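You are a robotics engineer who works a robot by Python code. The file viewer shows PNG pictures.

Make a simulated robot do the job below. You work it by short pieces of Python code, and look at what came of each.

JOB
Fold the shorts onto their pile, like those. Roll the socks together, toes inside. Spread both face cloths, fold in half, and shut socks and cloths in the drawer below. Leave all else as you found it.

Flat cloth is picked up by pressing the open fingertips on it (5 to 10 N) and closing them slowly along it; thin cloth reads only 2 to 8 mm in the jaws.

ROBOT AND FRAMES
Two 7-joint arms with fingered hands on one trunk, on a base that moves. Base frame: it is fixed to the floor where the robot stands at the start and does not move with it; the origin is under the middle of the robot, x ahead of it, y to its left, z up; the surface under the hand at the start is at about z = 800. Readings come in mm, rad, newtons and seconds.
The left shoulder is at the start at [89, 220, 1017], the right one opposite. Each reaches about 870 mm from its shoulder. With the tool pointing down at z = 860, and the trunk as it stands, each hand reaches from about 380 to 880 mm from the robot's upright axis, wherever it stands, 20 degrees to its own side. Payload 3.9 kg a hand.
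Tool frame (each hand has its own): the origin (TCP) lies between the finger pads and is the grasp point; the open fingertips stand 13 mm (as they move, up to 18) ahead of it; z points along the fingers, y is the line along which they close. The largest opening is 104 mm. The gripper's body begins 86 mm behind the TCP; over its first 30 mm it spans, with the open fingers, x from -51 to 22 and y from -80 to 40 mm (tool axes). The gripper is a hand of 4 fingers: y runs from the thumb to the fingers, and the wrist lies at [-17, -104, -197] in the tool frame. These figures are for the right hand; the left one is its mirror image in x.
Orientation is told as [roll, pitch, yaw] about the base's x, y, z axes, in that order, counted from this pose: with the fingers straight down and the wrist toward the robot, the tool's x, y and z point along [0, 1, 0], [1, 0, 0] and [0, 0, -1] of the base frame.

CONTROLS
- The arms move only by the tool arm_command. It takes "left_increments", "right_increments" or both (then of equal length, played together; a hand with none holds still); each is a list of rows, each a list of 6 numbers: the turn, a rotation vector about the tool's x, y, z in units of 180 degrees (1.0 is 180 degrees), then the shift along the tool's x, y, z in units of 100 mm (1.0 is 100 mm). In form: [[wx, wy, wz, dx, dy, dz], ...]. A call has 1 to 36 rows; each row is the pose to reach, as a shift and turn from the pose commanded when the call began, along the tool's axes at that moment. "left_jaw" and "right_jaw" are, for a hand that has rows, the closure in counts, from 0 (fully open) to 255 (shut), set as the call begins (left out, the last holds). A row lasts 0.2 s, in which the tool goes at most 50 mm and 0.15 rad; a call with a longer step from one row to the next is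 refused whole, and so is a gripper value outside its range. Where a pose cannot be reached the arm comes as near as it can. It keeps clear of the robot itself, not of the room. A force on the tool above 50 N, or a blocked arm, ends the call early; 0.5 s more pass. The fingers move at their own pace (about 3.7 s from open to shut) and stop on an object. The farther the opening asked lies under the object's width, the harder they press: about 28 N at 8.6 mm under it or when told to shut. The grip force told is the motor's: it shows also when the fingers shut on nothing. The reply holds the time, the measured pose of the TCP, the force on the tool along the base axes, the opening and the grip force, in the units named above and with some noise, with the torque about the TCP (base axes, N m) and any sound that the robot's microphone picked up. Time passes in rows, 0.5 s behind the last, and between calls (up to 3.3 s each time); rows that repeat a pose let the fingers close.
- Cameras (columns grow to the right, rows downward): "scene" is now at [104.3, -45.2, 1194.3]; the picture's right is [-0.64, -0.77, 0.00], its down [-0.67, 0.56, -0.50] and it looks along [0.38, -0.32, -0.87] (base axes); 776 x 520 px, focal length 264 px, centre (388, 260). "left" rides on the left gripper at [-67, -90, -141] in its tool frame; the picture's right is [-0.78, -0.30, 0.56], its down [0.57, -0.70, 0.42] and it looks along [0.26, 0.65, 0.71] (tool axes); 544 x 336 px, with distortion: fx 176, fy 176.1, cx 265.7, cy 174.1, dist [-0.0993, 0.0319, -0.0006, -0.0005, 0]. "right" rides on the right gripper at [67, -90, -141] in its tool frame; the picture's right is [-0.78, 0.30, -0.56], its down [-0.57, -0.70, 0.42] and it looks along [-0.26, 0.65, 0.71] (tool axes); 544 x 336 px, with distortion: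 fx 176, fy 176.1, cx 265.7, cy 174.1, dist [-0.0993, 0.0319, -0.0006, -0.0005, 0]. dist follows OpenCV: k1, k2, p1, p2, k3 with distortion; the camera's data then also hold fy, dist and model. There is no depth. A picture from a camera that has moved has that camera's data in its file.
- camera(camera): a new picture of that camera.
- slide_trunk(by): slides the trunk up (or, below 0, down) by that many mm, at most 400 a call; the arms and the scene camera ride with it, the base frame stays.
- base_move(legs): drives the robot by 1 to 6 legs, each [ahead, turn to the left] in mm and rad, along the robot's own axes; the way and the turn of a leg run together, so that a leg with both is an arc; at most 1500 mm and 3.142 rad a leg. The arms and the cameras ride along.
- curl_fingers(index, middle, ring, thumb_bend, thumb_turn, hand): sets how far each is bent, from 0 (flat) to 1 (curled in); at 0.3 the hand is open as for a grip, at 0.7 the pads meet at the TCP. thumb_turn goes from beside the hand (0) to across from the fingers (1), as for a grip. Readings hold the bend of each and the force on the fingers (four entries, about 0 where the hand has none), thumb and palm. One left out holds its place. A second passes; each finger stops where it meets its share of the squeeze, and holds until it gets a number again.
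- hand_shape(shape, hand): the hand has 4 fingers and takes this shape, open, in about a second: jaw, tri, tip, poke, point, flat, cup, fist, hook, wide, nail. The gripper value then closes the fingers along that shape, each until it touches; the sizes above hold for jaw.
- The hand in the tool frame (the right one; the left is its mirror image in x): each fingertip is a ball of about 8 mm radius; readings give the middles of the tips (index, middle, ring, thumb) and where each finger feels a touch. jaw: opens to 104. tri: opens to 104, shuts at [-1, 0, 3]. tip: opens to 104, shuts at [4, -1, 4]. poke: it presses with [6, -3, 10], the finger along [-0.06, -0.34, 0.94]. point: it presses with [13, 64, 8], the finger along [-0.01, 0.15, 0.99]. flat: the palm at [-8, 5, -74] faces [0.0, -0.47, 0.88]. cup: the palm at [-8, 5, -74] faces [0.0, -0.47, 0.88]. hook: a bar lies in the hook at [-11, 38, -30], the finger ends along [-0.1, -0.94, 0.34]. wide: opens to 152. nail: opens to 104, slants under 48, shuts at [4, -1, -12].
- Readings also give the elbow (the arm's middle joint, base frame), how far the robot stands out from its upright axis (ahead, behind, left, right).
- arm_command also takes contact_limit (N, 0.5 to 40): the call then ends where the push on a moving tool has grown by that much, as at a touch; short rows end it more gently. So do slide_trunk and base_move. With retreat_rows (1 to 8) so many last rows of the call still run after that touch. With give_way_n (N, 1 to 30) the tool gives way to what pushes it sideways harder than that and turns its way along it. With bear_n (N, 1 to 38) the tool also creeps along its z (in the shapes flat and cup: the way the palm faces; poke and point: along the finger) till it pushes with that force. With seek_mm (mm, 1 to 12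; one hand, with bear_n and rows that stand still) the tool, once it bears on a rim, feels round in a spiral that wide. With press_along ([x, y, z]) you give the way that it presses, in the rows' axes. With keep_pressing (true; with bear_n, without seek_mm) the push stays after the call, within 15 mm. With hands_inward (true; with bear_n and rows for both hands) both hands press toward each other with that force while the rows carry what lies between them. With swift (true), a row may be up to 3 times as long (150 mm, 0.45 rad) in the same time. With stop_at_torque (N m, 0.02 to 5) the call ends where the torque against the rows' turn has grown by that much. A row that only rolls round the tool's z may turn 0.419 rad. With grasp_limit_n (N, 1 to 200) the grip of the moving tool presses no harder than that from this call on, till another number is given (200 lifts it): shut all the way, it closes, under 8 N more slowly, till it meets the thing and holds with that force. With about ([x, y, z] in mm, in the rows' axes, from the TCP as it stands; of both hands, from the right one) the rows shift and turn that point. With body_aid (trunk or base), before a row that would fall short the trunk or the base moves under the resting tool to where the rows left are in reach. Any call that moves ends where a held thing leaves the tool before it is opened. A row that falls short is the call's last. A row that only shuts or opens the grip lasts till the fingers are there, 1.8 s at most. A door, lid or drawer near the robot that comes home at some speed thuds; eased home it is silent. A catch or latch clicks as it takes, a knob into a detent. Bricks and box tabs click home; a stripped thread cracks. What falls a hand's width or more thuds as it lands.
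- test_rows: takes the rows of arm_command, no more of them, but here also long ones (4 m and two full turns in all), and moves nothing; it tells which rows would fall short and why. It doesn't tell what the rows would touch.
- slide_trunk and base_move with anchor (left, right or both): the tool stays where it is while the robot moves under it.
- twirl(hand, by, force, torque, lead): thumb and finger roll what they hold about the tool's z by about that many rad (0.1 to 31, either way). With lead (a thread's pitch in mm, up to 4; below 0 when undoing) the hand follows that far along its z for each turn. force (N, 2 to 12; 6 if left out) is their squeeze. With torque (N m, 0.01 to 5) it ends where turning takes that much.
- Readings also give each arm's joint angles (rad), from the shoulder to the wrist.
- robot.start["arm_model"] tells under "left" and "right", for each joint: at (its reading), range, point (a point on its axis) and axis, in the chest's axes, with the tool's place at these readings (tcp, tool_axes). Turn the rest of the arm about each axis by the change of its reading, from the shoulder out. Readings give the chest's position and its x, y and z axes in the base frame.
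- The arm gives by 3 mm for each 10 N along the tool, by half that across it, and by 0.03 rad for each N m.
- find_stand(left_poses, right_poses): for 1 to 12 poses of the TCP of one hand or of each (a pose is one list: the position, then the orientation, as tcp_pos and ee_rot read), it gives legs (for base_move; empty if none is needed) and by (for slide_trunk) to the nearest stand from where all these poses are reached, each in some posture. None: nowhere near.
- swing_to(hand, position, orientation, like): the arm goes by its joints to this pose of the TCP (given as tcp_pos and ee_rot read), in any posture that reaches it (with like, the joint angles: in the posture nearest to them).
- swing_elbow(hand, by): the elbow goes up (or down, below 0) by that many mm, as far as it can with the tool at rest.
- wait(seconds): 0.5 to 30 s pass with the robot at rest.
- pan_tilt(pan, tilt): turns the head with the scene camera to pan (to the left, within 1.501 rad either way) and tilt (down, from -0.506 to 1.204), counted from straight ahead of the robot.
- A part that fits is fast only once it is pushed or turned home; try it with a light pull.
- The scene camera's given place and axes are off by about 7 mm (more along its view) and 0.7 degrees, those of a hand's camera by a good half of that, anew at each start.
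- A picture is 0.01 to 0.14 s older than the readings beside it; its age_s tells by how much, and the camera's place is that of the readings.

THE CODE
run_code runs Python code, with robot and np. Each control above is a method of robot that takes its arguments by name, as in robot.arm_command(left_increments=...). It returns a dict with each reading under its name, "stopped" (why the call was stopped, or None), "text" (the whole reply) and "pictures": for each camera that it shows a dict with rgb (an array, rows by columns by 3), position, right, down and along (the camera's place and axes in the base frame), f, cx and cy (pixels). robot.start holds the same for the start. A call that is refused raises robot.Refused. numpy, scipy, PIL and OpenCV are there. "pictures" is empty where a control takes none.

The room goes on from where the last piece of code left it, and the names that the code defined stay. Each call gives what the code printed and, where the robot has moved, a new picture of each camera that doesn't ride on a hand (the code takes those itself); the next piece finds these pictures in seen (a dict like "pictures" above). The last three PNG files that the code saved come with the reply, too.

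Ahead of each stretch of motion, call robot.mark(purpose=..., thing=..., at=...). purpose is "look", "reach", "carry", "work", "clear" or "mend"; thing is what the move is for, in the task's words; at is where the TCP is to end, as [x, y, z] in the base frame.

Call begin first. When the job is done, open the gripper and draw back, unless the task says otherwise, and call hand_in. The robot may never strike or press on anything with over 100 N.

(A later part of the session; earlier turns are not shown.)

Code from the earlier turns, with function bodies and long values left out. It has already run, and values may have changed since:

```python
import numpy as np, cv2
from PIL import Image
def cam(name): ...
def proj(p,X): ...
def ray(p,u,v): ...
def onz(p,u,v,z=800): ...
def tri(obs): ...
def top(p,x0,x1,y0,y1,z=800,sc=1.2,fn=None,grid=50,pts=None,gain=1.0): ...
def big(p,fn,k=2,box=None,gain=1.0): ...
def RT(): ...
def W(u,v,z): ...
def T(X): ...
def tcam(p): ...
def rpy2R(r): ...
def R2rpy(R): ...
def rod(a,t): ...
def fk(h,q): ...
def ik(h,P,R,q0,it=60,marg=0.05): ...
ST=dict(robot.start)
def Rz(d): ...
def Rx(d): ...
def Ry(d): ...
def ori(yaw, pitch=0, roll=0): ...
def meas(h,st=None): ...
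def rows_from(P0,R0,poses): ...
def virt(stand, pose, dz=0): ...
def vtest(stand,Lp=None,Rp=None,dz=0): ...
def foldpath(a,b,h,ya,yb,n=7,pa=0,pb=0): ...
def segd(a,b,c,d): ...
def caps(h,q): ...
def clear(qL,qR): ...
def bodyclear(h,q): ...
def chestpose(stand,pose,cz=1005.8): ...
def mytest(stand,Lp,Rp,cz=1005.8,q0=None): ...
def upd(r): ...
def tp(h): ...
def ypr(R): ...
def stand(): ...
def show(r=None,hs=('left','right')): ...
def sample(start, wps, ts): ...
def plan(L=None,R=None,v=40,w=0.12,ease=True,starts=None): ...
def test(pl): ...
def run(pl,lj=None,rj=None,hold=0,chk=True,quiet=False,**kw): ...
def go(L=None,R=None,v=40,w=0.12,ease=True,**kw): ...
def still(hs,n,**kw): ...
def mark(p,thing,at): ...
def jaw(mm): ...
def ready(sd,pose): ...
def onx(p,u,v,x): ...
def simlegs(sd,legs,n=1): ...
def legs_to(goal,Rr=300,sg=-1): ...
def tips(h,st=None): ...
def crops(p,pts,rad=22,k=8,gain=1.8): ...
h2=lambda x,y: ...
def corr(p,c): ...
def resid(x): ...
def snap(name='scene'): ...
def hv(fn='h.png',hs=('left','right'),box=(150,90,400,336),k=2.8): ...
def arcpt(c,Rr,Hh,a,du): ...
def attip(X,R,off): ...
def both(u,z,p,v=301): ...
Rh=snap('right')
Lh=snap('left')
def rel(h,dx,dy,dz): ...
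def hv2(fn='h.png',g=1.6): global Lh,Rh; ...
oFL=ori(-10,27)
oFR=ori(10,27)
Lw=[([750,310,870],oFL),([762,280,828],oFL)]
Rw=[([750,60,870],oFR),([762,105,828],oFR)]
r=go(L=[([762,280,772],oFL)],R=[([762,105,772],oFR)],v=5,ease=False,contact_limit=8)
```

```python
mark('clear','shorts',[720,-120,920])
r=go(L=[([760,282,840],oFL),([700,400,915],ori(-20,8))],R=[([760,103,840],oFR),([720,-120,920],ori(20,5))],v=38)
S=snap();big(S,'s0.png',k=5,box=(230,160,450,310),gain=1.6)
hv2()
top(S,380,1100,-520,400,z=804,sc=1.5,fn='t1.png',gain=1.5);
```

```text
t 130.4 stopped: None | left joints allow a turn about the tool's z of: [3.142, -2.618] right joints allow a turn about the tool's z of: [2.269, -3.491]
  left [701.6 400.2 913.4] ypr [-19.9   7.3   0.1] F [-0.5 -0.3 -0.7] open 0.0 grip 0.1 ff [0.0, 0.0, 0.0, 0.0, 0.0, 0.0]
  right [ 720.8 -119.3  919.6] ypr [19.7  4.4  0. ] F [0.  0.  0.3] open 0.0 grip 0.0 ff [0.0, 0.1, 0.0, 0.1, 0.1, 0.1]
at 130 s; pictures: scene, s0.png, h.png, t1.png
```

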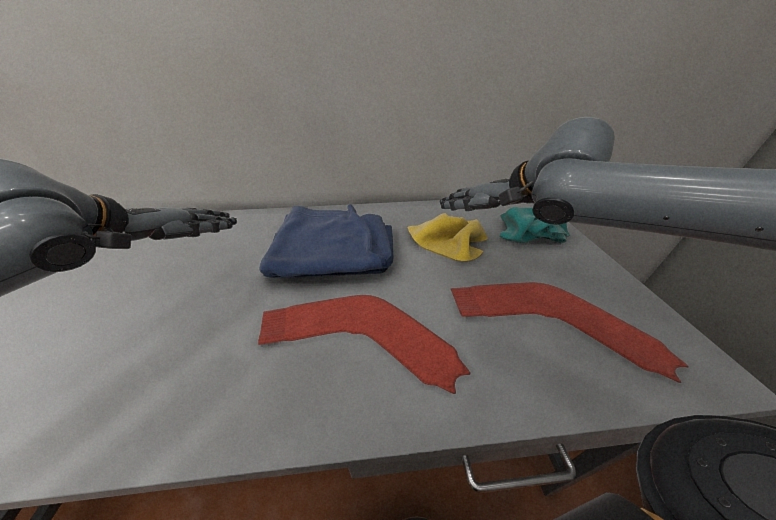

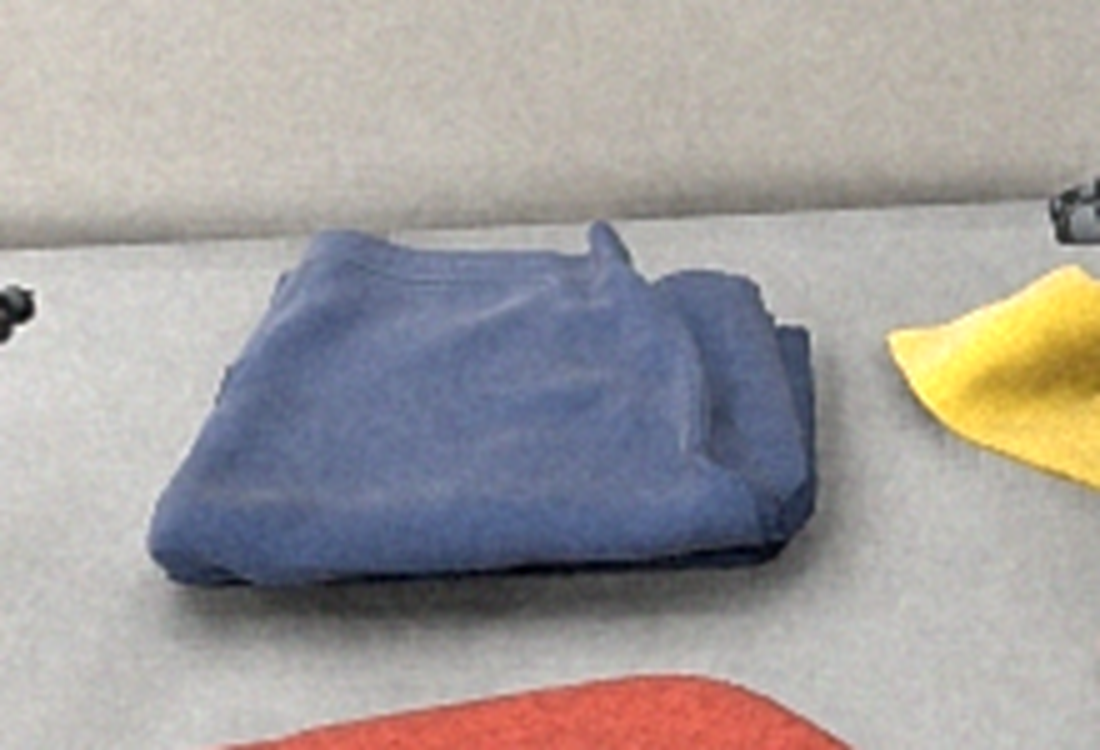

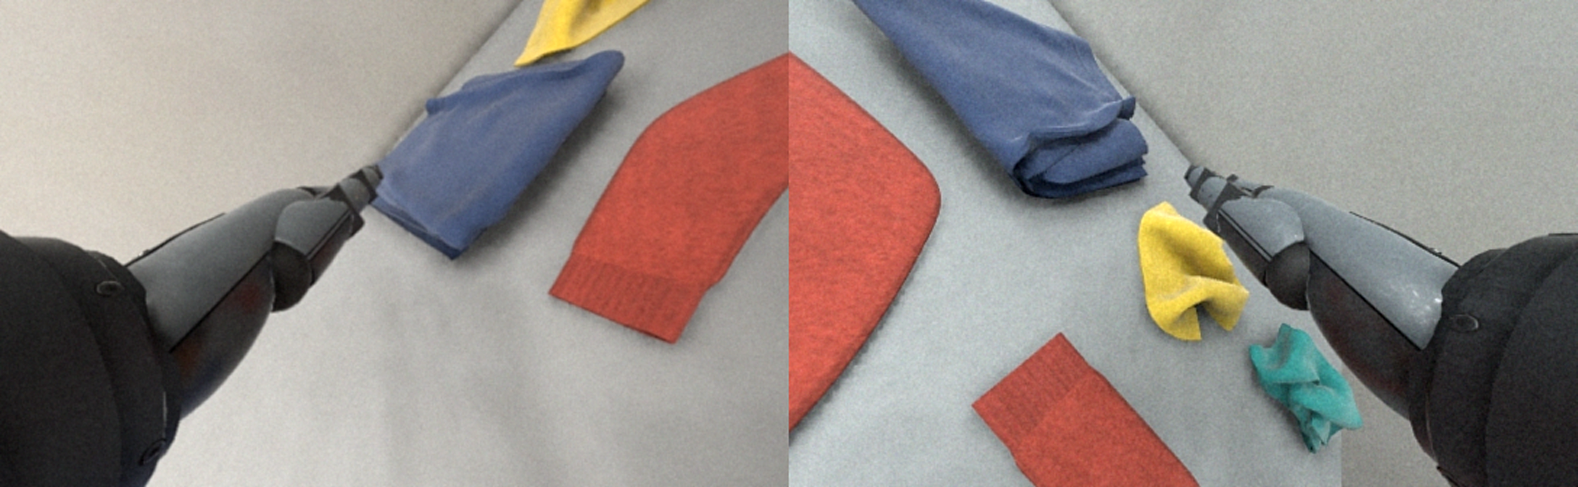

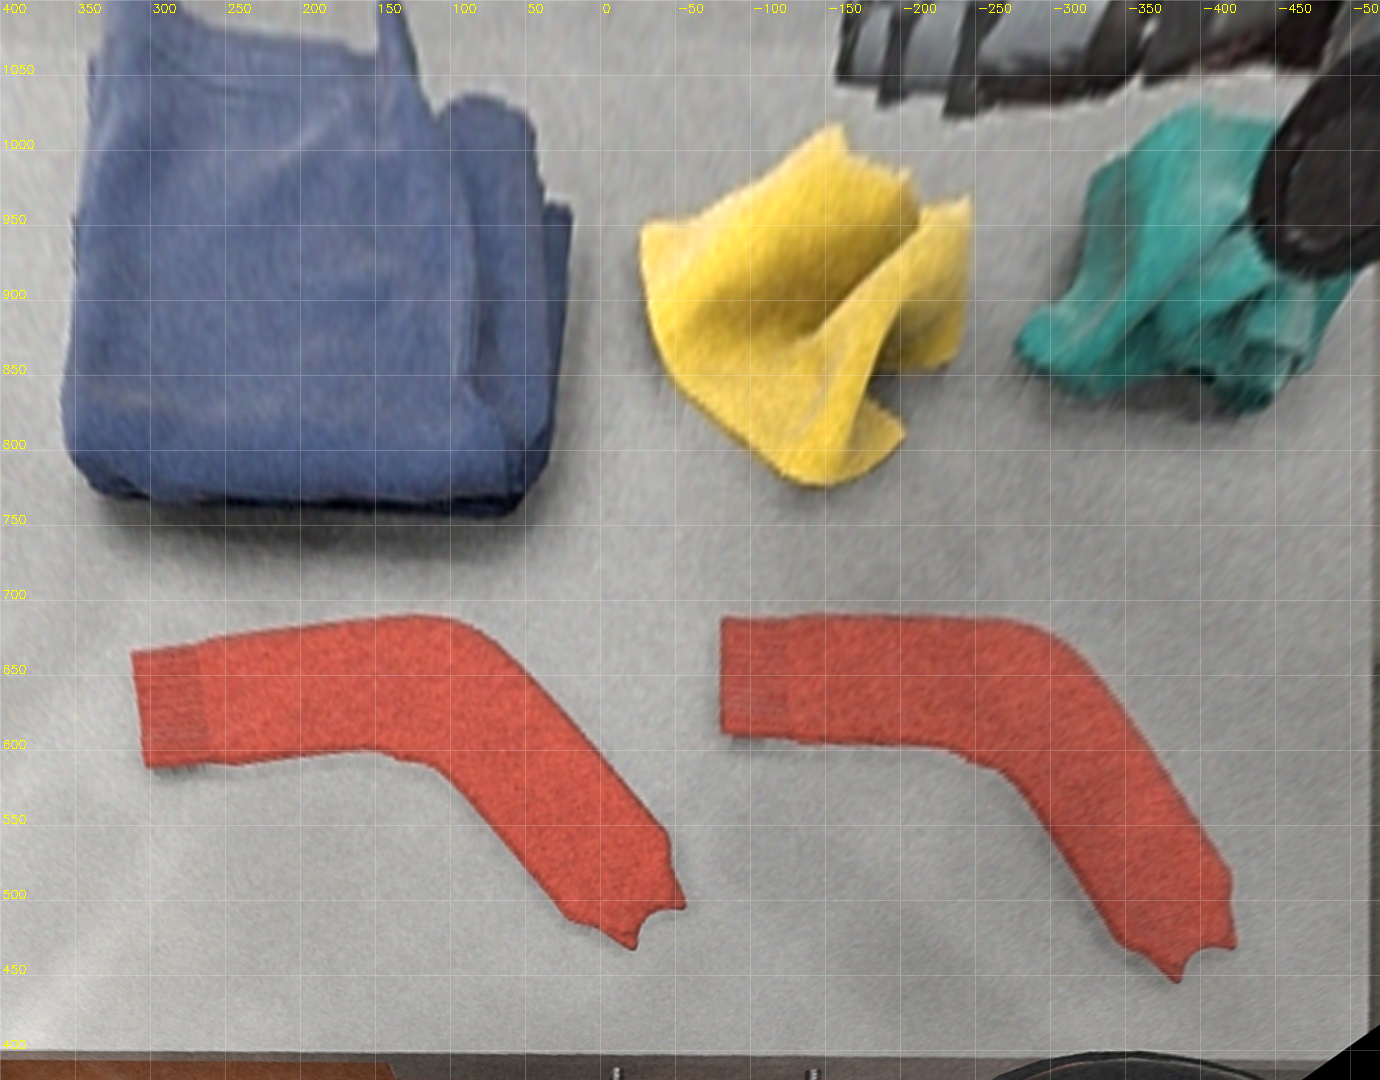

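```python
Lp=[([649,-113,900],ori(-90)),([649,-113,814],ori(-90)),([649,-113,990],ori(-90)),([740,230,990],ori(-82)),([631,276,818],ori(-82)),([640,380,900],ori(-70))]
Rp=[([488,-383,900],ori(33)),([488,-383,814],ori(33)),([488,-383,990],ori(33)),([620,-60,990],ori(41)),([510,-14,818],ori(41)),([560,30,840],ori(41,-50))]
Fp=[([470,-50,850],ori(41,25)),([470,-50,780],ori(41,25)),([640,100,790],ori(41,25)),([640,60,800],ori(75,25)),([630,380,810],ori(98,25))]
for sd in [(70,-130,10),(50,-130,10),(30,-130,5),(50,-80,0),(50,-130,20),(80,-170,15)]:
    print(sd,vtest(sd,Lp,Rp)['text'].split('left fingertips')[0][:220].replace('\n',' '),'||',vtest(sd,None,Fp)['text'].split('right fingertips')[0][:150].replace('\n',' '))
```

```text
(70, -130, 10) left hand would fall short: row 4, 5 (row 4: the arm is stretched; short by 78.0 mm and 0.035 rad; another posture of the arm reaches the last pose; with body_aid the robot looks for a place from which the rows are in re || right hand would fall short: row 1, 2, 3, 4, 5 (row 1: joint 2, 4 at its end (1 is at the shoulder); short by 170.0 mm and 0.244 rad; no clear posture
(50, -130, 10) left hand would fall short: row 4, 5, 6 (row 4: the arm is stretched; short by 122.0 mm and 0.052 rad; no clear posture reaches the last pose from here; it does with the base 100.0 mm ahead and 0.0 to the left; it does w || right hand would fall short: row 1, 2, 3, 4, 5 (row 1: joint 2, 4 at its end (1 is at the shoulder); short by 122.0 mm and 0.192 rad; no clear posture
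(30, -130, 5) left hand would fall short: row 4, 5, 6 (row 4: the arm is stretched; short by 128.0 mm and 0.052 rad; no clear posture reaches the last pose from here; it does with the base 100.0 mm ahead and 0.0 to the left; it does w || right hand would fall short: row 1, 2, 3, 4, 5 (row 1: joint 1, 2 at its end (1 is at the shoulder); short by 22.0 mm and 0.035 rad; no clear posture 
(50, -80, 0) left hand would fall short: row 4 (row 4: the arm is stretched; short by 18.0 mm and 0.0 rad; another posture of the arm reaches the last pose; with body_aid the robot looks for a place from which the rows are in reach)  || right hand would fall short: row 2, 3, 4, 5 (row 2: joint 1, 2 at its end (1 is at the shoulder); short by 59.0 mm and 0.0 rad; no clear posture reach
(50, -130, 20) left hand would fall short: row 4, 5, 6 (row 4: the arm is stretched; short by 255.0 mm and 0.105 rad; no clear posture reaches the last pose from here; it does with the base 100.0 mm ahead and 0.0 to the left; it does w || right hand would fall short: row 1, 2, 3, 4, 5 (row 1: joint 2, 4 at its end (1 is at the shoulder); short by 131.0 mm and 0.192 rad; no clear posture
(80, -170, 15) left hand would fall short: row 4, 5, 6 (row 4: the arm is stretched; short by 121.0 mm and 0.052 rad; no clear posture reaches the last pose from here; it does with the base 100.0 mm ahead and 0.0 to the left; it does w || right hand would fall short: row 1, 2, 3, 4, 5 (row 1: joint 2, 4 at its end (1 is at the shoulder); short by 235.0 mm and 0.297 rad; no clear posture
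at 130 s; pictures: scene
```

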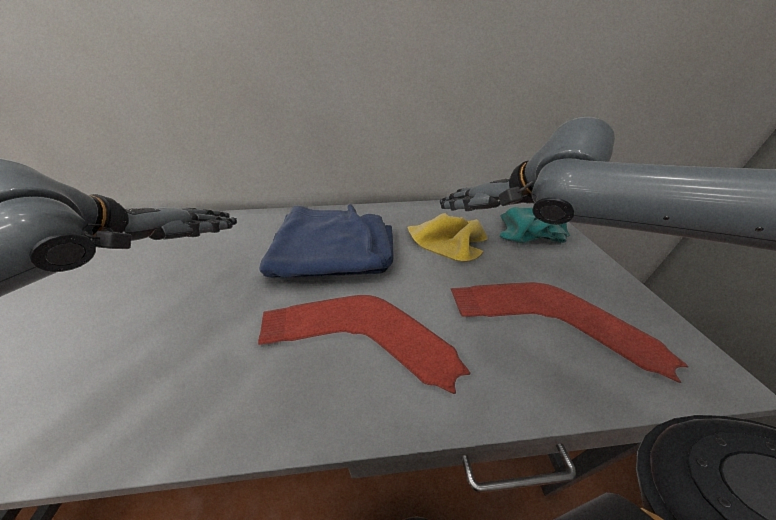

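```python
Lp=[([649,-113,900],ori(-80)),([649,-113,814],ori(-80)),([649,-113,965],ori(-80)),([735,235,965],ori(-72)),([631,276,818],ori(-72)),([640,380,900],ori(-70))]
Rp=[([488,-383,900],ori(33)),([488,-383,814],ori(33)),([488,-383,965],ori(33)),([615,-55,965],ori(41)),([510,-14,818],ori(41)),([560,30,840],ori(41,-50))]
Fp=[([470,-50,850],ori(41,15)),([470,-50,790],ori(41,15)),([640,100,790],ori(41,15)),([640,60,800],ori(75,15)),([630,380,810],ori(98,15))]
for sd in [(50,-80,0),(50,-80,-8),(30,-50,-5),(10,-50,-5),(28,142,-20),(40,50,-15)]:
  for dz in (0,100):
    print(sd,dz,vtest(sd,Lp,Rp,dz)['text'].split('left fingertips')[0][:110].replace('\n',' '),'||',vtest(sd,None,Fp,dz)['text'].split('right fingertips')[0][:110].replace('\n',' '))
```

```text
(50, -80, 0) 0 every row is in reach  || right hand would fall short: row 2, 3, 4, 5 (row 2: joint 1, 2 at its end (1 is at the shoulder); short by 56.
(50, -80, 0) 100 every row is in reach  || right hand would fall short: row 1, 2, 3, 4, 5 (row 1: joint 1, 2 at its end (1 is at the shoulder); short by 
(50, -80, -8) 0 right hand would fall short: row 6 (row 6: the arm is stretched; short by 4.0 mm and 0.052 rad; no clear postu || right hand would fall short: row 1, 2, 3, 4, 5 (row 1: joint 1, 2 at its end (1 is at the shoulder); short by 
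(50, -80, -8) 100 right hand would fall short: row 6 (row 6: the arm would meet the robot's body; short by 5.0 mm and 0.052 rad; || right hand would fall short: row 5 (row 5: the arm would meet the robot's body; short by 207.0 mm and 0.262 ra
(30, -50, -5) 0 every row is in reach  || right hand would fall short: row 5 (row 5: the arm would meet the other arm; short by 253.0 mm and 0.314 rad; 
(30, -50, -5) 100 every row is in reach  || right hand would fall short: row 5 (row 5: the arm would meet the robot's body; short by 187.0 mm and 0.227 ra
(10, -50, -5) 0 every row is in reach  || right hand would fall short: row 5 (row 5: the arm would meet the other arm; short by 266.0 mm and 0.332 rad; 
(10, -50, -5) 100 right hand would fall short: row 6 (row 6: the arm would meet the robot's body; short by 5.0 mm and 0.052 rad; || right hand would fall short: row 5 (row 5: the arm is stretched; short by 215.0 mm and 0.262 rad; no clear pos
(28, 142, -20) 0 every row is in reach  || right hand would fall short: row 5 (row 5: the arm would meet the other arm; short by 235.0 mm and 0.279 rad; 
(28, 142, -20) 100 every row is in reach  || right hand would fall short: row 5 (row 5: the arm would meet the robot's body; short by 163.0 mm and 0.209 ra
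(40, 50, -15) 0 every row is in reach  || right hand would fall short: row 5 (row 5: the arm would meet the other arm; short by 240.0 mm and 0.297 rad; 
(40, 50, -15) 100 every row is in reach  || right hand would fall short: row 5 (row 5: the arm would meet the robot's body; short by 166.0 mm and 0.209 ra
at 130 s; pictures: scene
```

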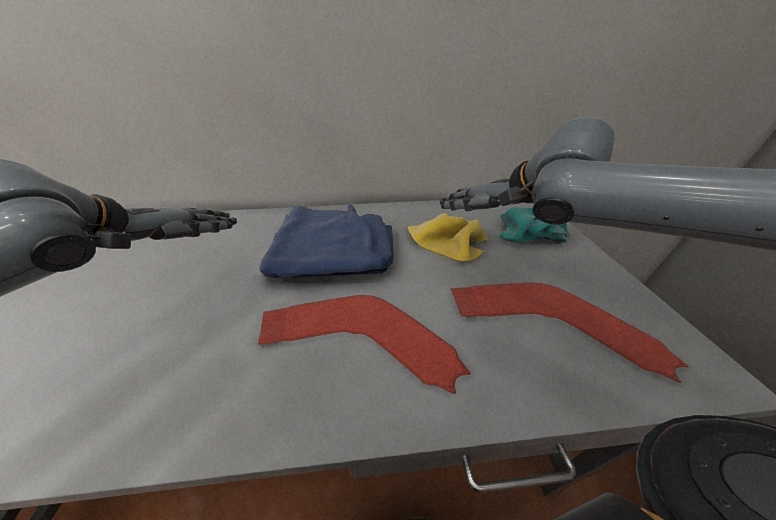

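```python
mark('reach','socks',[488,-383,816])
r=upd(robot.base_move(legs=[[0,float(np.radians(-20-stand()[2]))],[-130,0]]));show(r);print(stand())
r=upd(robot.hand_shape(shape='jaw',hand='left'));r=upd(robot.hand_shape(shape='jaw',hand='right'))
r=upd(robot.pan_tilt(pan=0.2,tilt=0.75))
S=snap();top(S,380,800,-520,400,z=804,sc=1.5,fn='t1.png',gain=1.5);hv2()
```

```text
t 133.3 stopped: None | 
  left [656.3 117.7 911.6] ypr [-50.6   7.1   0. ] F [ 0.  -0.3 -0.6] open 0.0 grip 0.1 ff [0.1, 0.0, 0.1, 0.0, 0.1, 0.1]
  right [ 407.5 -338.9  918. ] ypr [-11.1   4.2  -0.1] F [ 0.  -0.1 -0.4] open 0.0 grip 0.3 ff [0.0, 0.1, 0.0, 0.0, 0.0, 0.0]
(np.float64(23.70912625059993), np.float64(142.80573284162338), -19.321833038434093)
at 137 s; pictures: scene, t1.png, h.png
```

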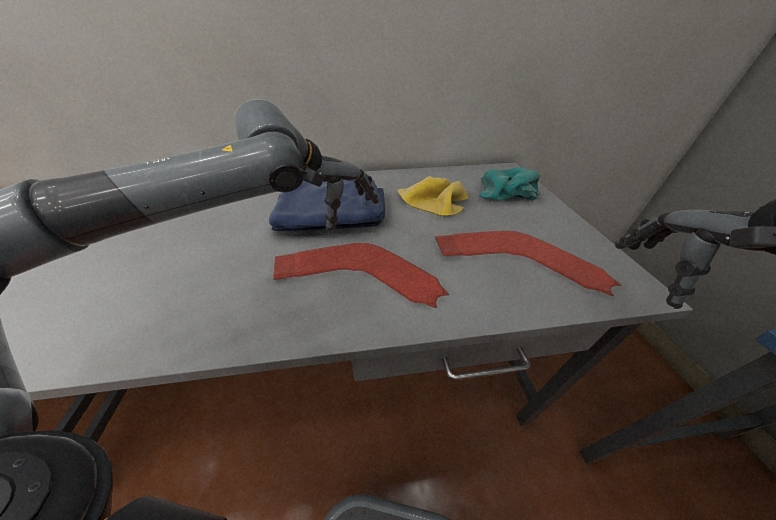

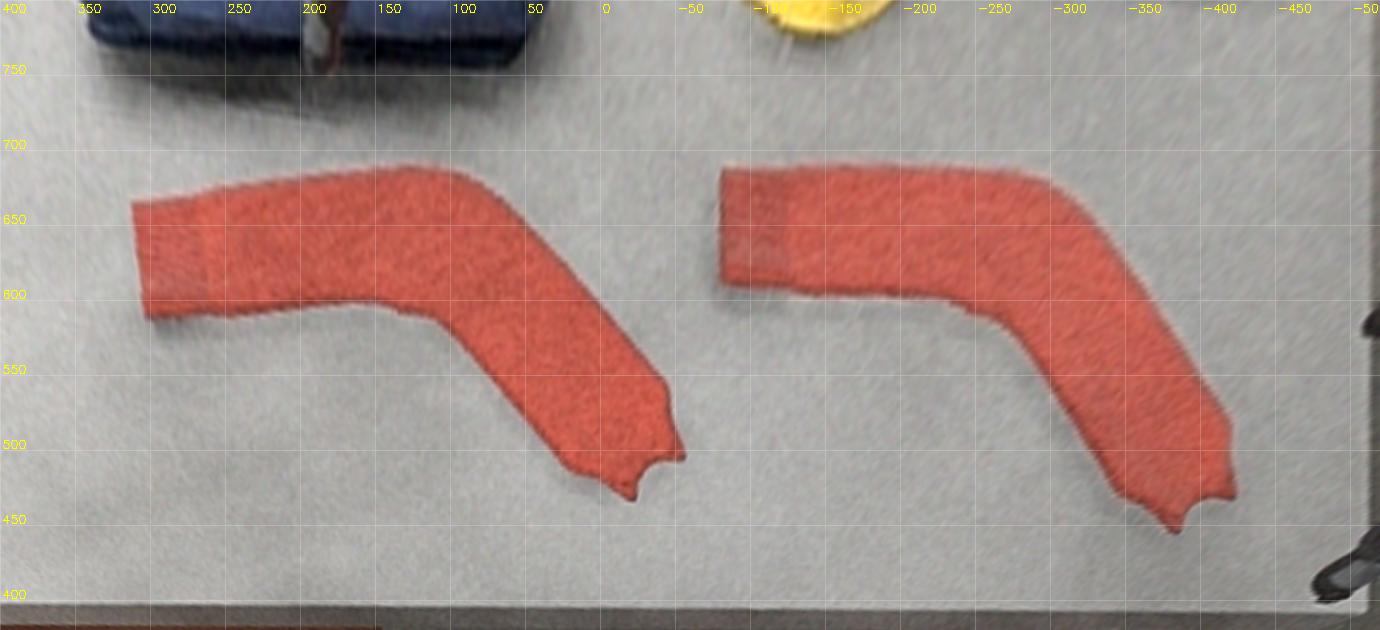

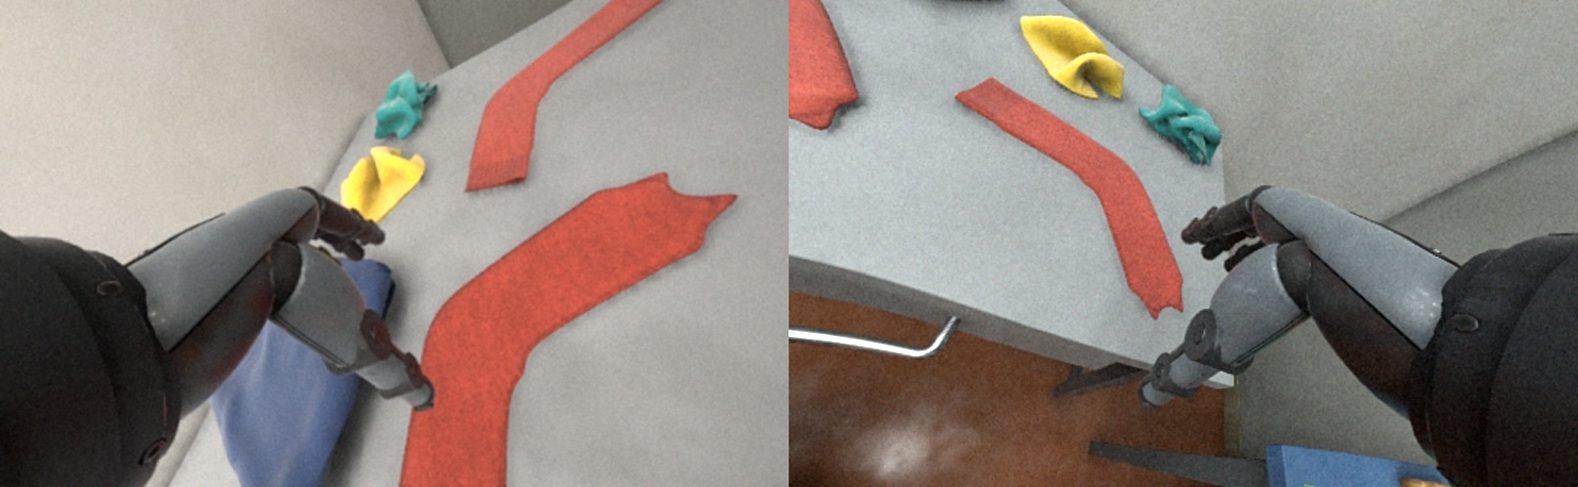

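```python
oL=ori(-85);oR=ori(33)
r=go(L=[([650,-80,880],ori(-80)),([648,-114,845],oL),([648,-114,821],oL)],R=[([475,-380,875],ori(28)),([488,-383,845],oR),([488,-383,820],oR)],v=28,lj=jaw(38),rj=jaw(38))
H=hv()
a=top(H['left'],560,740,-200,-20,z=805,sc=3.5,pts=tips('left'),gain=1.3);b=top(H['right'],400,580,-470,-290,z=805,sc=3.5,pts=tips('right'),gain=1.4)
Image.fromarray(np.hstack([a,b])).save('t1.png')
```

```text
t 139.8 stopped: None | left joints allow a turn about the tool's z of: [0.524, -2.443] right joints allow a turn about the tool's z of: [3.491, -1.396]
  left [ 647.9 -113.6  820.2] ypr [-84.7  -0.2  -0.2] F [-0.8  0.1 -0.2] open 36.5 grip 0.1 ff [0.0, 0.0, 0.0, 0.1, 0.0, 0.0]
  right [ 488.2 -383.1  820.2] ypr [32.9 -0.1  0.2] F [-0.   0.3  0.3] open 40.0 grip 0.0 ff [0.0, 0.0, 0.0, 0.0, 0.0, 0.0]
at 140 s; pictures: scene, h.png, t1.png
```

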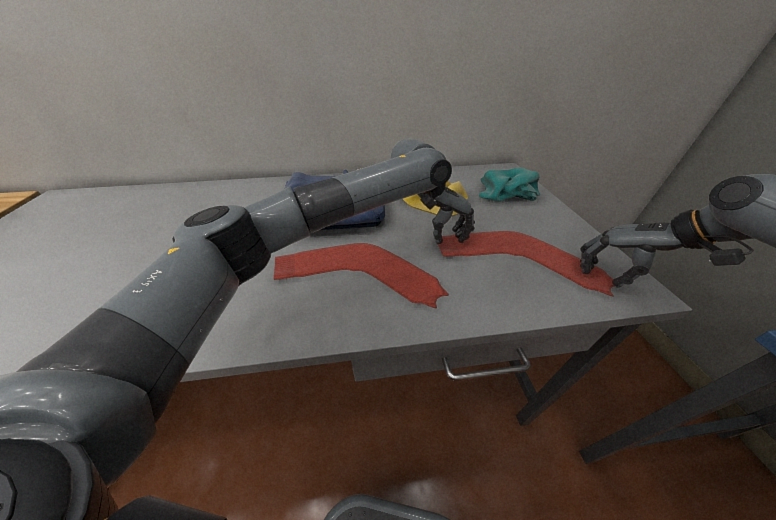

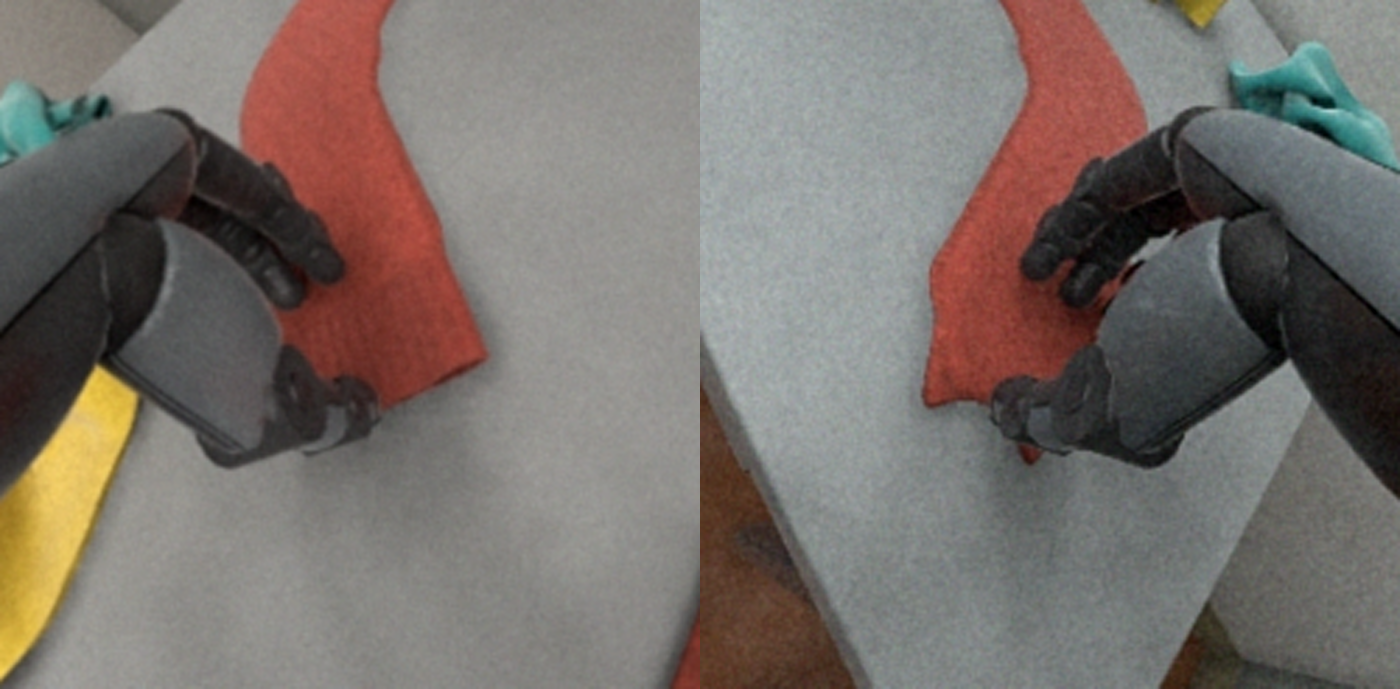

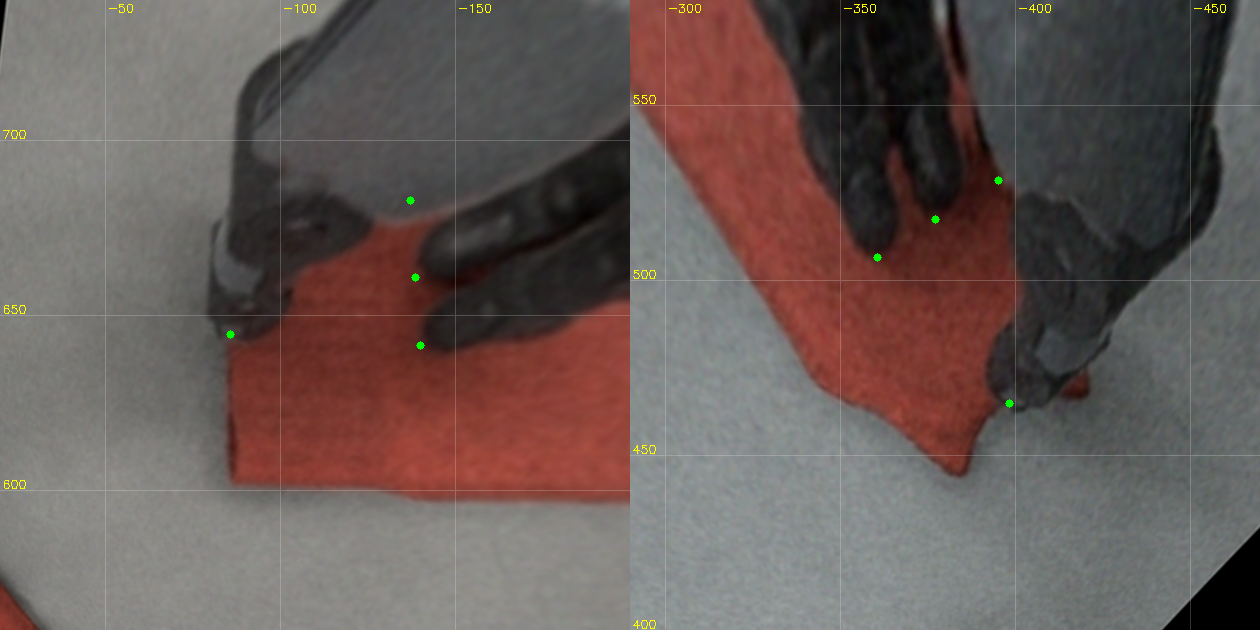

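```python
r=go(L=[([644,-118,817],oL)],R=[([491,-381,816],oR)],v=10,quiet=True)
r=still(('left','right'),3,bear_n=6)
def pinch(hs,follow,n=7,extra=3,bear=6):
    A={}
    for h in hs:
        f=follow[h] if isinstance(follow,dict) else follow
        A[h+'_increments']=[[0,0,0,0,f*min(1,(i+1)/n)/100,0] for i in range(n+extra)];A[h+'_jaw']=255
    r=upd(robot.arm_command(**A,bear_n=bear));show(r,hs);return r
r=pinch(('left','right'),18)
H=hv();print(ST['left_fingertips'],ST['right_fingertips'])
```

```text
t 141.6 stopped: None | left joints allow a turn about the tool's z of: [0.698, -2.443] right joints allow a turn about the tool's z of: [3.84, -1.571]
  left [ 643.7 -118.9  813.6] ypr [-85.1   0.4   0.3] F [-0.1  0.6  5.6] open 39.1 grip 0.1 ff [0.1, 0.1, 0.0, 0.0, 0.0, 0.1]
  right [ 490.5 -380.3  810.6] ypr [32.9  0.5 -0.2] F [0.6 0.3 2.7] open 37.7 grip 6.3 ff [0.1, 0.1, 0.0, 0.0, 0.1, 0.0]
t 144.3 stopped: None | left joints allow a turn about the tool's z of: [0.524, -2.269] right joints allow a turn about the tool's z of: [3.491, -1.396]
  left [ 644.5 -136.3  814.2] ypr [-85.2   0.6   0.3] F [-0.8  0.9  5.7] open 0.0 grip 27.8 ff [0.0, 0.0, 0.0, 0.0, 0.0, 0.1]
  right [ 505.6 -370.9  810.1] ypr [32.9  0.5 -0.4] F [ 0.1 -0.5  6.4] open 3.2 grip 28.0 ff [0.0, 0.0, 0.0, 0.0, 0.0, 0.1]
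[[-7.5, 3.9, 4.3], [11.2, 1.5, 5.2], [28.8, 0.6, 1.5], [0.7, -11.1, 2.6]] [[7.4, 7.7, 2.7], [-10.4, 9.7, 3.8], [-30.5, 4.8, 0.5], [0.1, 0.7, -1.9]]
at 144 s; pictures: scene, h.png
```

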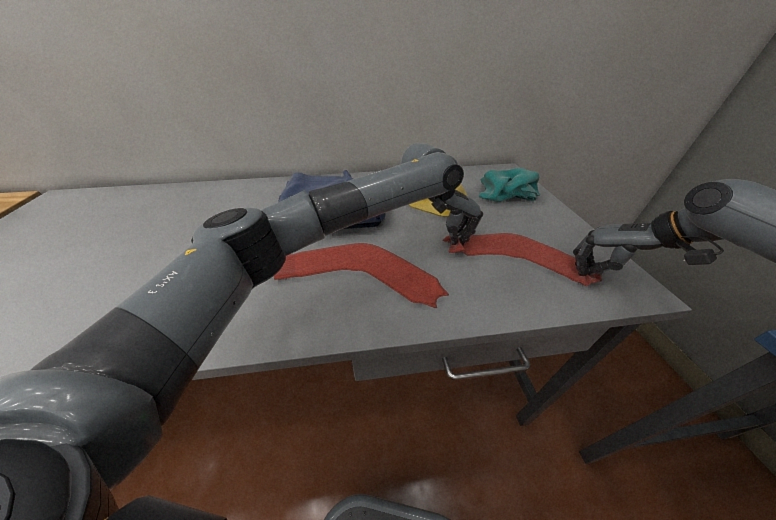

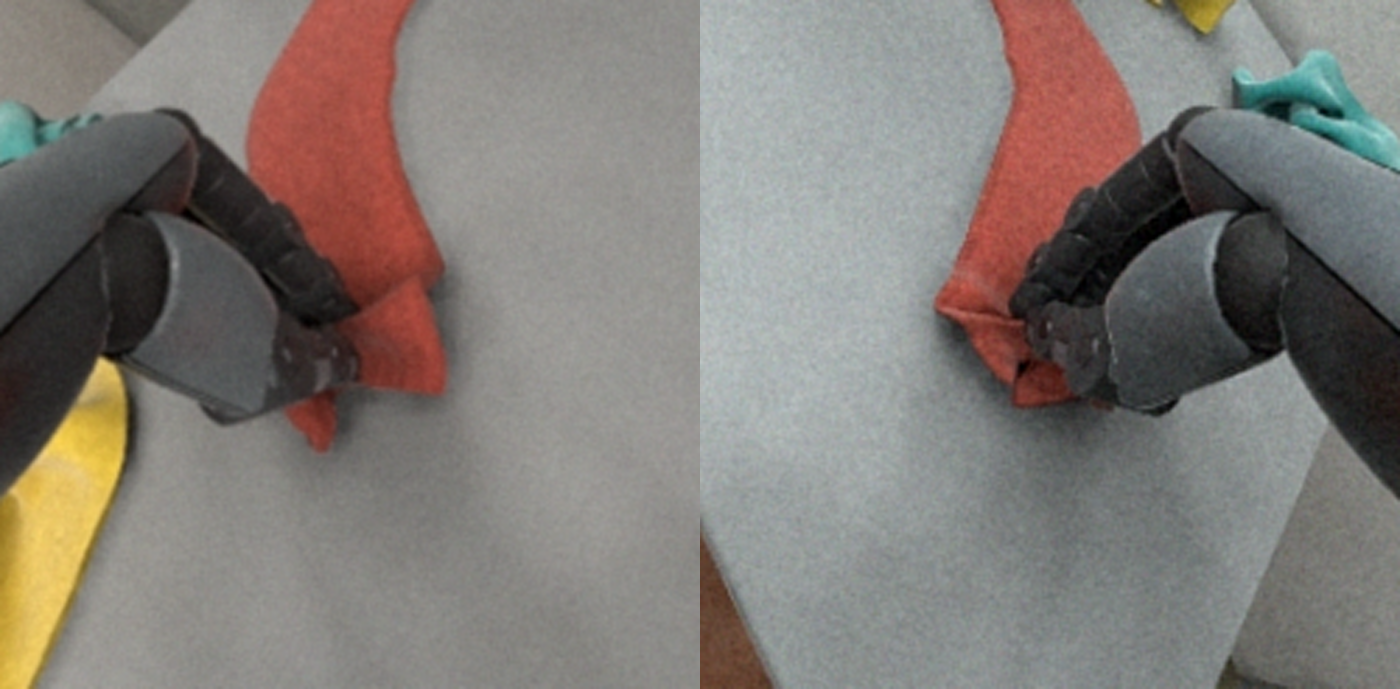

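```python
PL0,_=tp('left');PR0,_=tp('right')
def xf(P): 
    q=Rz(8)@(np.array([P[0],P[1],0.])-[649,-81,0])+[626.5,307.5,0];q[2]=P[2];return q
PL1,PR1=xf(PL0),xf(PR0);print(PL1,PR1)
mark('carry','socks',PR1)
r=go(L=[(PL0+[15,-6,80],oL)],R=[(PR0+[17,-4,84],oR)],v=22)
H=hv();S=snap();big(S,'s0.png',k=4,box=(380,150,700,360),gain=1.4)
```

```text
[629.8 252.2 814.2] [524.9   0.5 810.1]
t 146.2 stopped: None | left joints allow a turn about the tool's z of: [0.349, -2.094] right joints allow a turn about the tool's z of: [3.491, -1.047]
  left [ 660.4 -142.7  890.5] ypr [-85.2  -0.3  -0.3] F [-0.3  0.1  0. ] open 0.0 grip 28.5 ff [0.0, 0.0, 0.0, 0.0, 0.1, 0.0]
  right [ 523.2 -374.9  890.3] ypr [33.4 -0.1  0.2] F [ 0.2  0.2 -0.1] open 0.6 grip 27.8 ff [0.0, 0.0, 0.0, 0.0, 0.0, 0.0]
at 148 s; pictures: scene, h.png, s0.png
```

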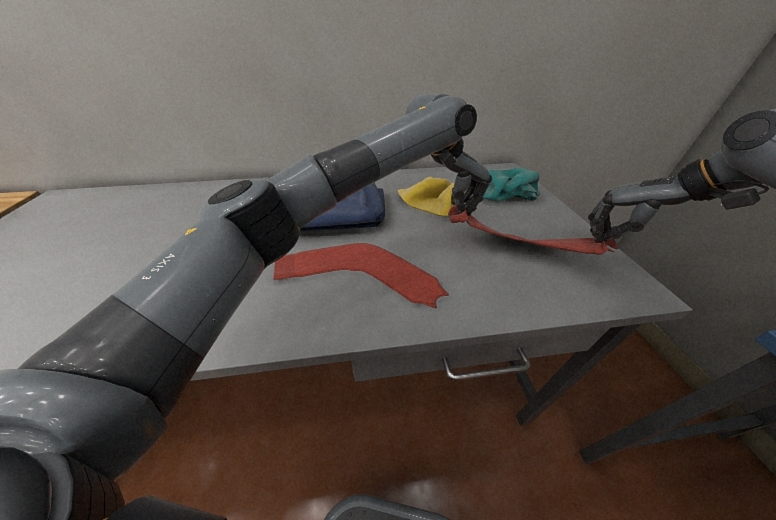

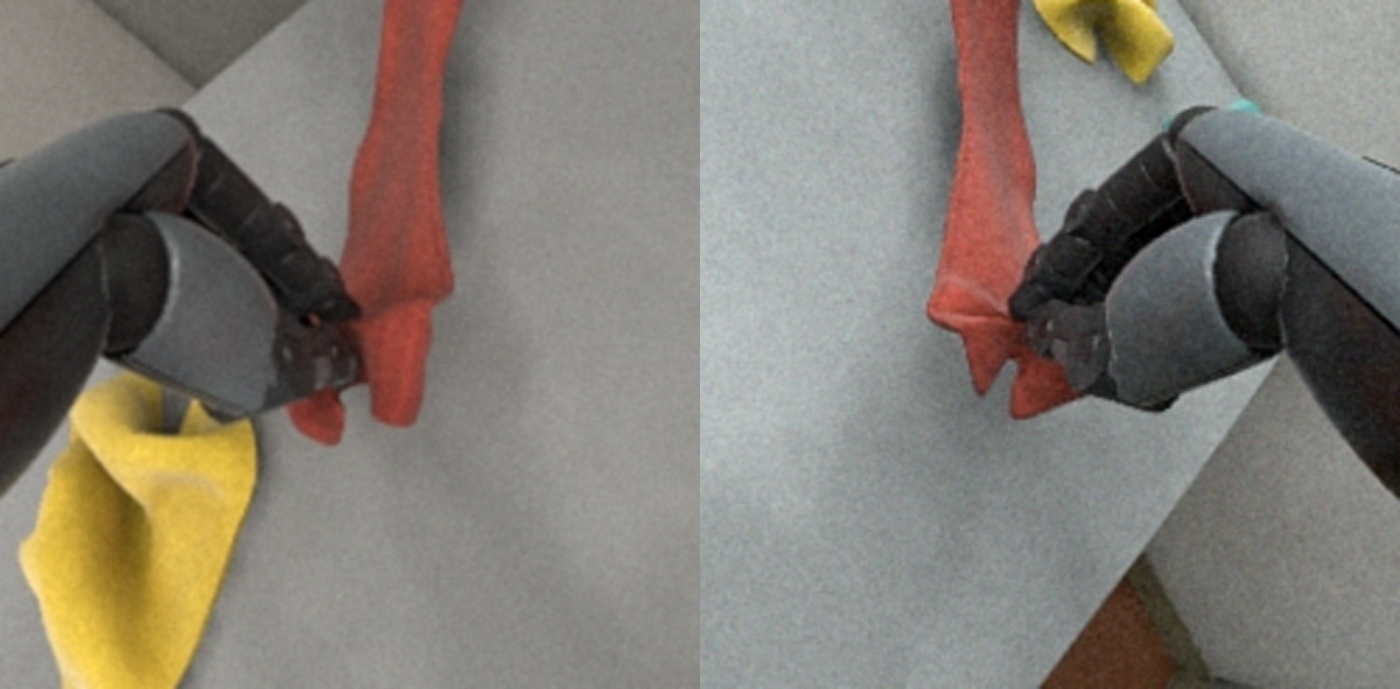

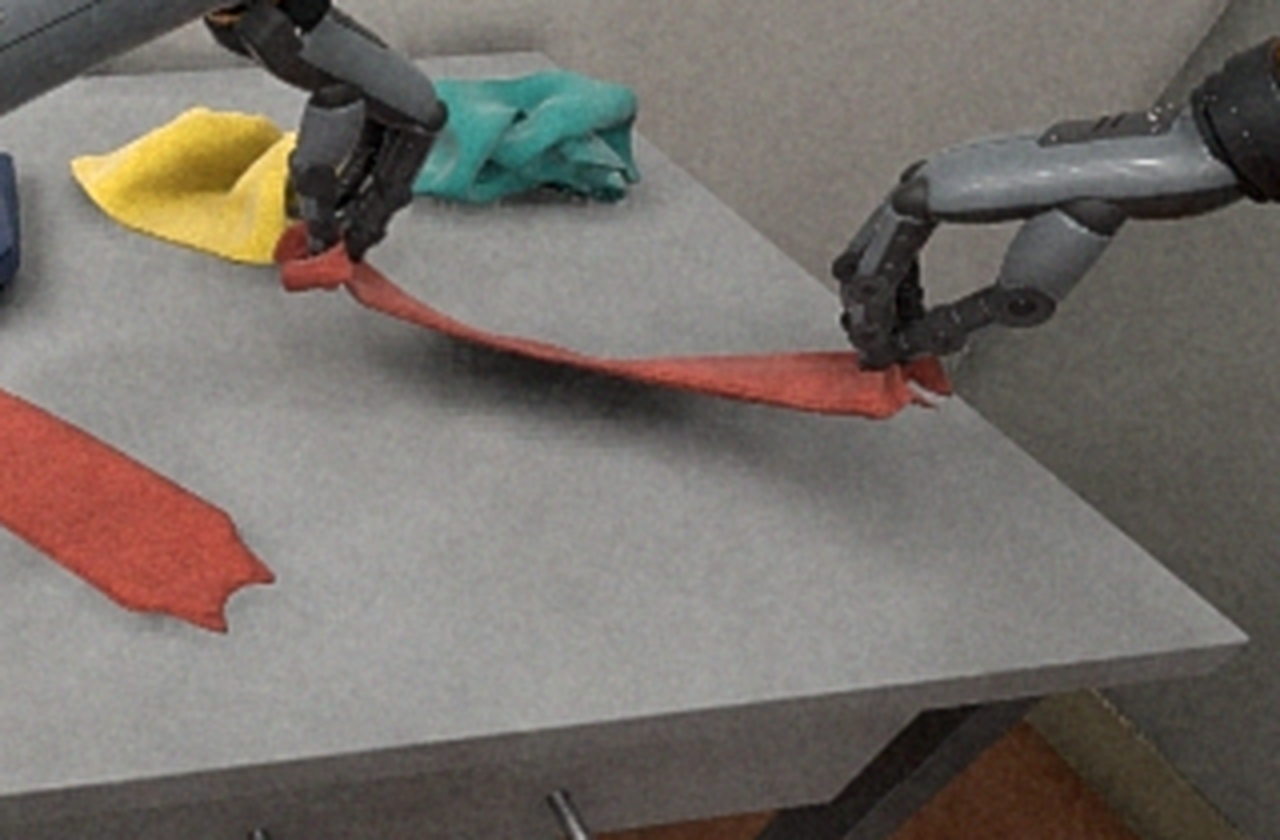

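```python
nn=np.array([0.922,-0.387,0]);oL1=ori(-77);oR1=ori(41)
def at(P,off,z): q=P+nn*off;q[2]=z;return q
r=go(L=[([670,-110,940],oL),(at(PL1,45,940),oL1)],R=[([535,-345,938],oR),(at(PR1,45,938),oR1)],v=35)
S=snap();big(S,'s0.png',k=4,box=(220,130,540,340),gain=1.4);hv2()
```

```text
t 151.0 stopped: None | left joints allow a turn about the tool's z of: [1.222, -3.665] right joints allow a turn about the tool's z of: [2.967, -1.745]
  left [671.4 234.5 939.7] ypr [-77.1   0.3   0.2] F [-0.1 -0.  -0.1] open 0.0 grip 27.9 ff [0.0, 0.0, 0.1, 0.1, 0.0, 0.1]
  right [567.3 -16.4 936.1] ypr [40.6 -0.1  0. ] F [ 0.1 -0.2 -0.1] open 0.6 grip 28.0 ff [0.0, 0.0, 0.0, 0.0, 0.0, 0.0]
at 151 s; pictures: scene, s0.png, h.png
```

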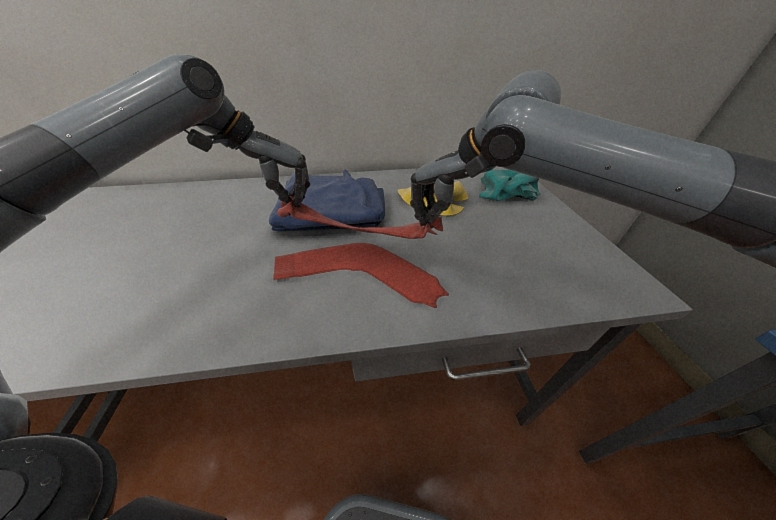

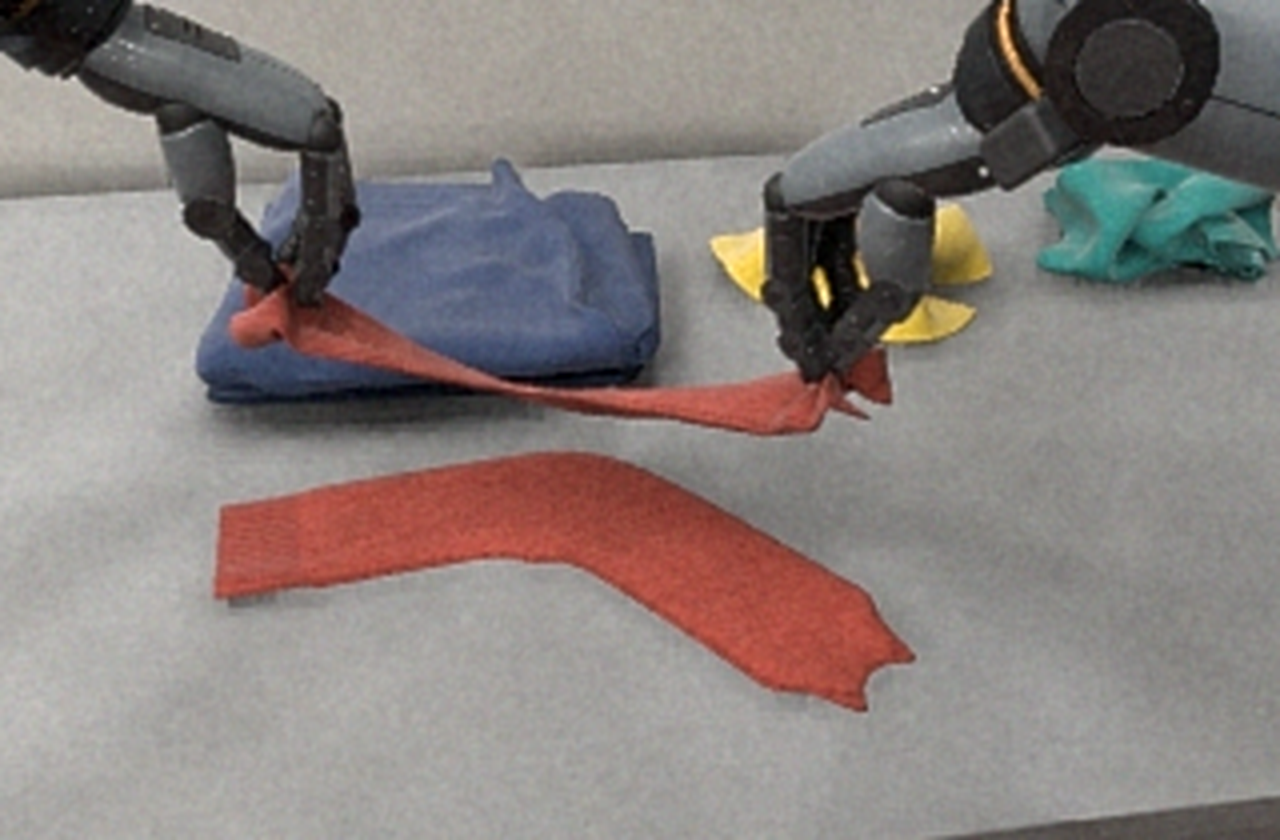

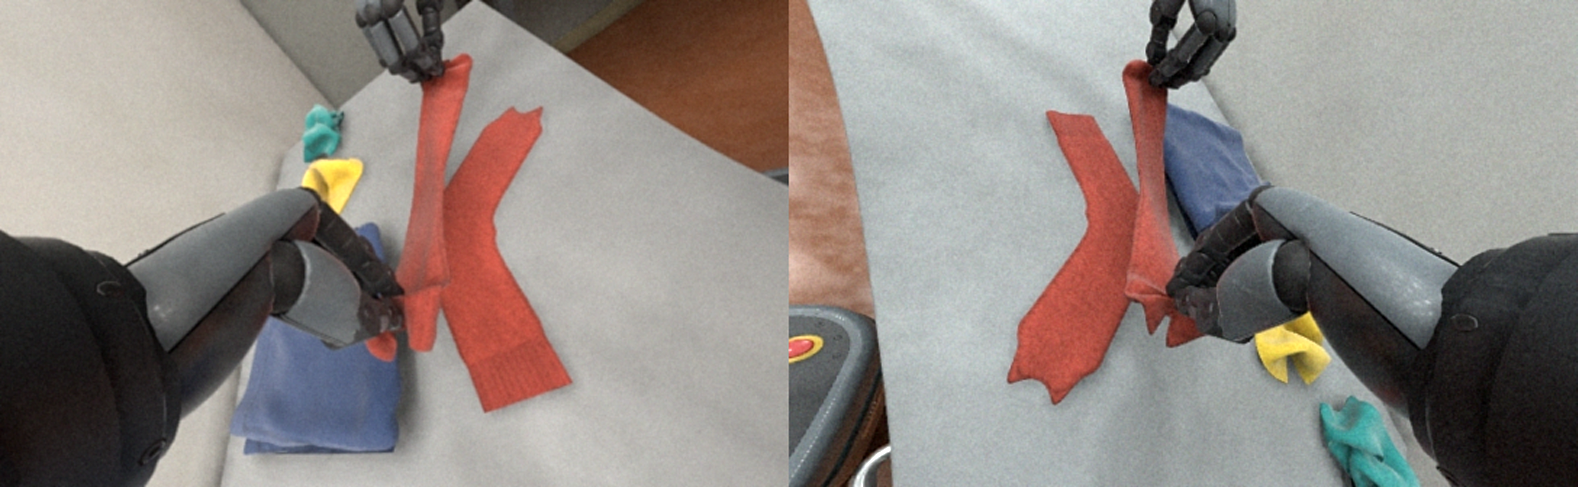

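```python
r=go(L=[(at(PL1,30,894),oL1),(at(PL1,11,858),oL1),(at(PL1,0,824),oL1)],R=[(at(PR1,30,891),oR1),(at(PR1,11,855),oR1),(at(PR1,0,821),oR1)],v=20)
S=snap();big(S,'s0.png',k=4,box=(220,130,540,340),gain=1.4);hv2()
top(S,400,780,-150,400,z=808,sc=2,fn='t1.png',gain=1.5);
```

```text
t 153.4 stopped: None | left joints allow a turn about the tool's z of: [2.793, -2.967] right joints allow a turn about the tool's z of: [2.618, -3.142]
  left [628.6 252.9 824. ] ypr [-76.9  -0.3  -0.2] F [-0.4 -0.   0. ] open 0.0 grip 27.6 ff [0.0, 0.0, 0.0, 0.1, 0.0, 0.0]
  right [524.7  -0.2 821.1] ypr [41.2 -0.   0.1] F [ 0.2 -0.   0.3] open 0.6 grip 27.9 ff [0.1, 0.1, 0.0, 0.0, 0.0, 0.0]
at 153 s; pictures: scene, s0.png, h.png, t1.png
```

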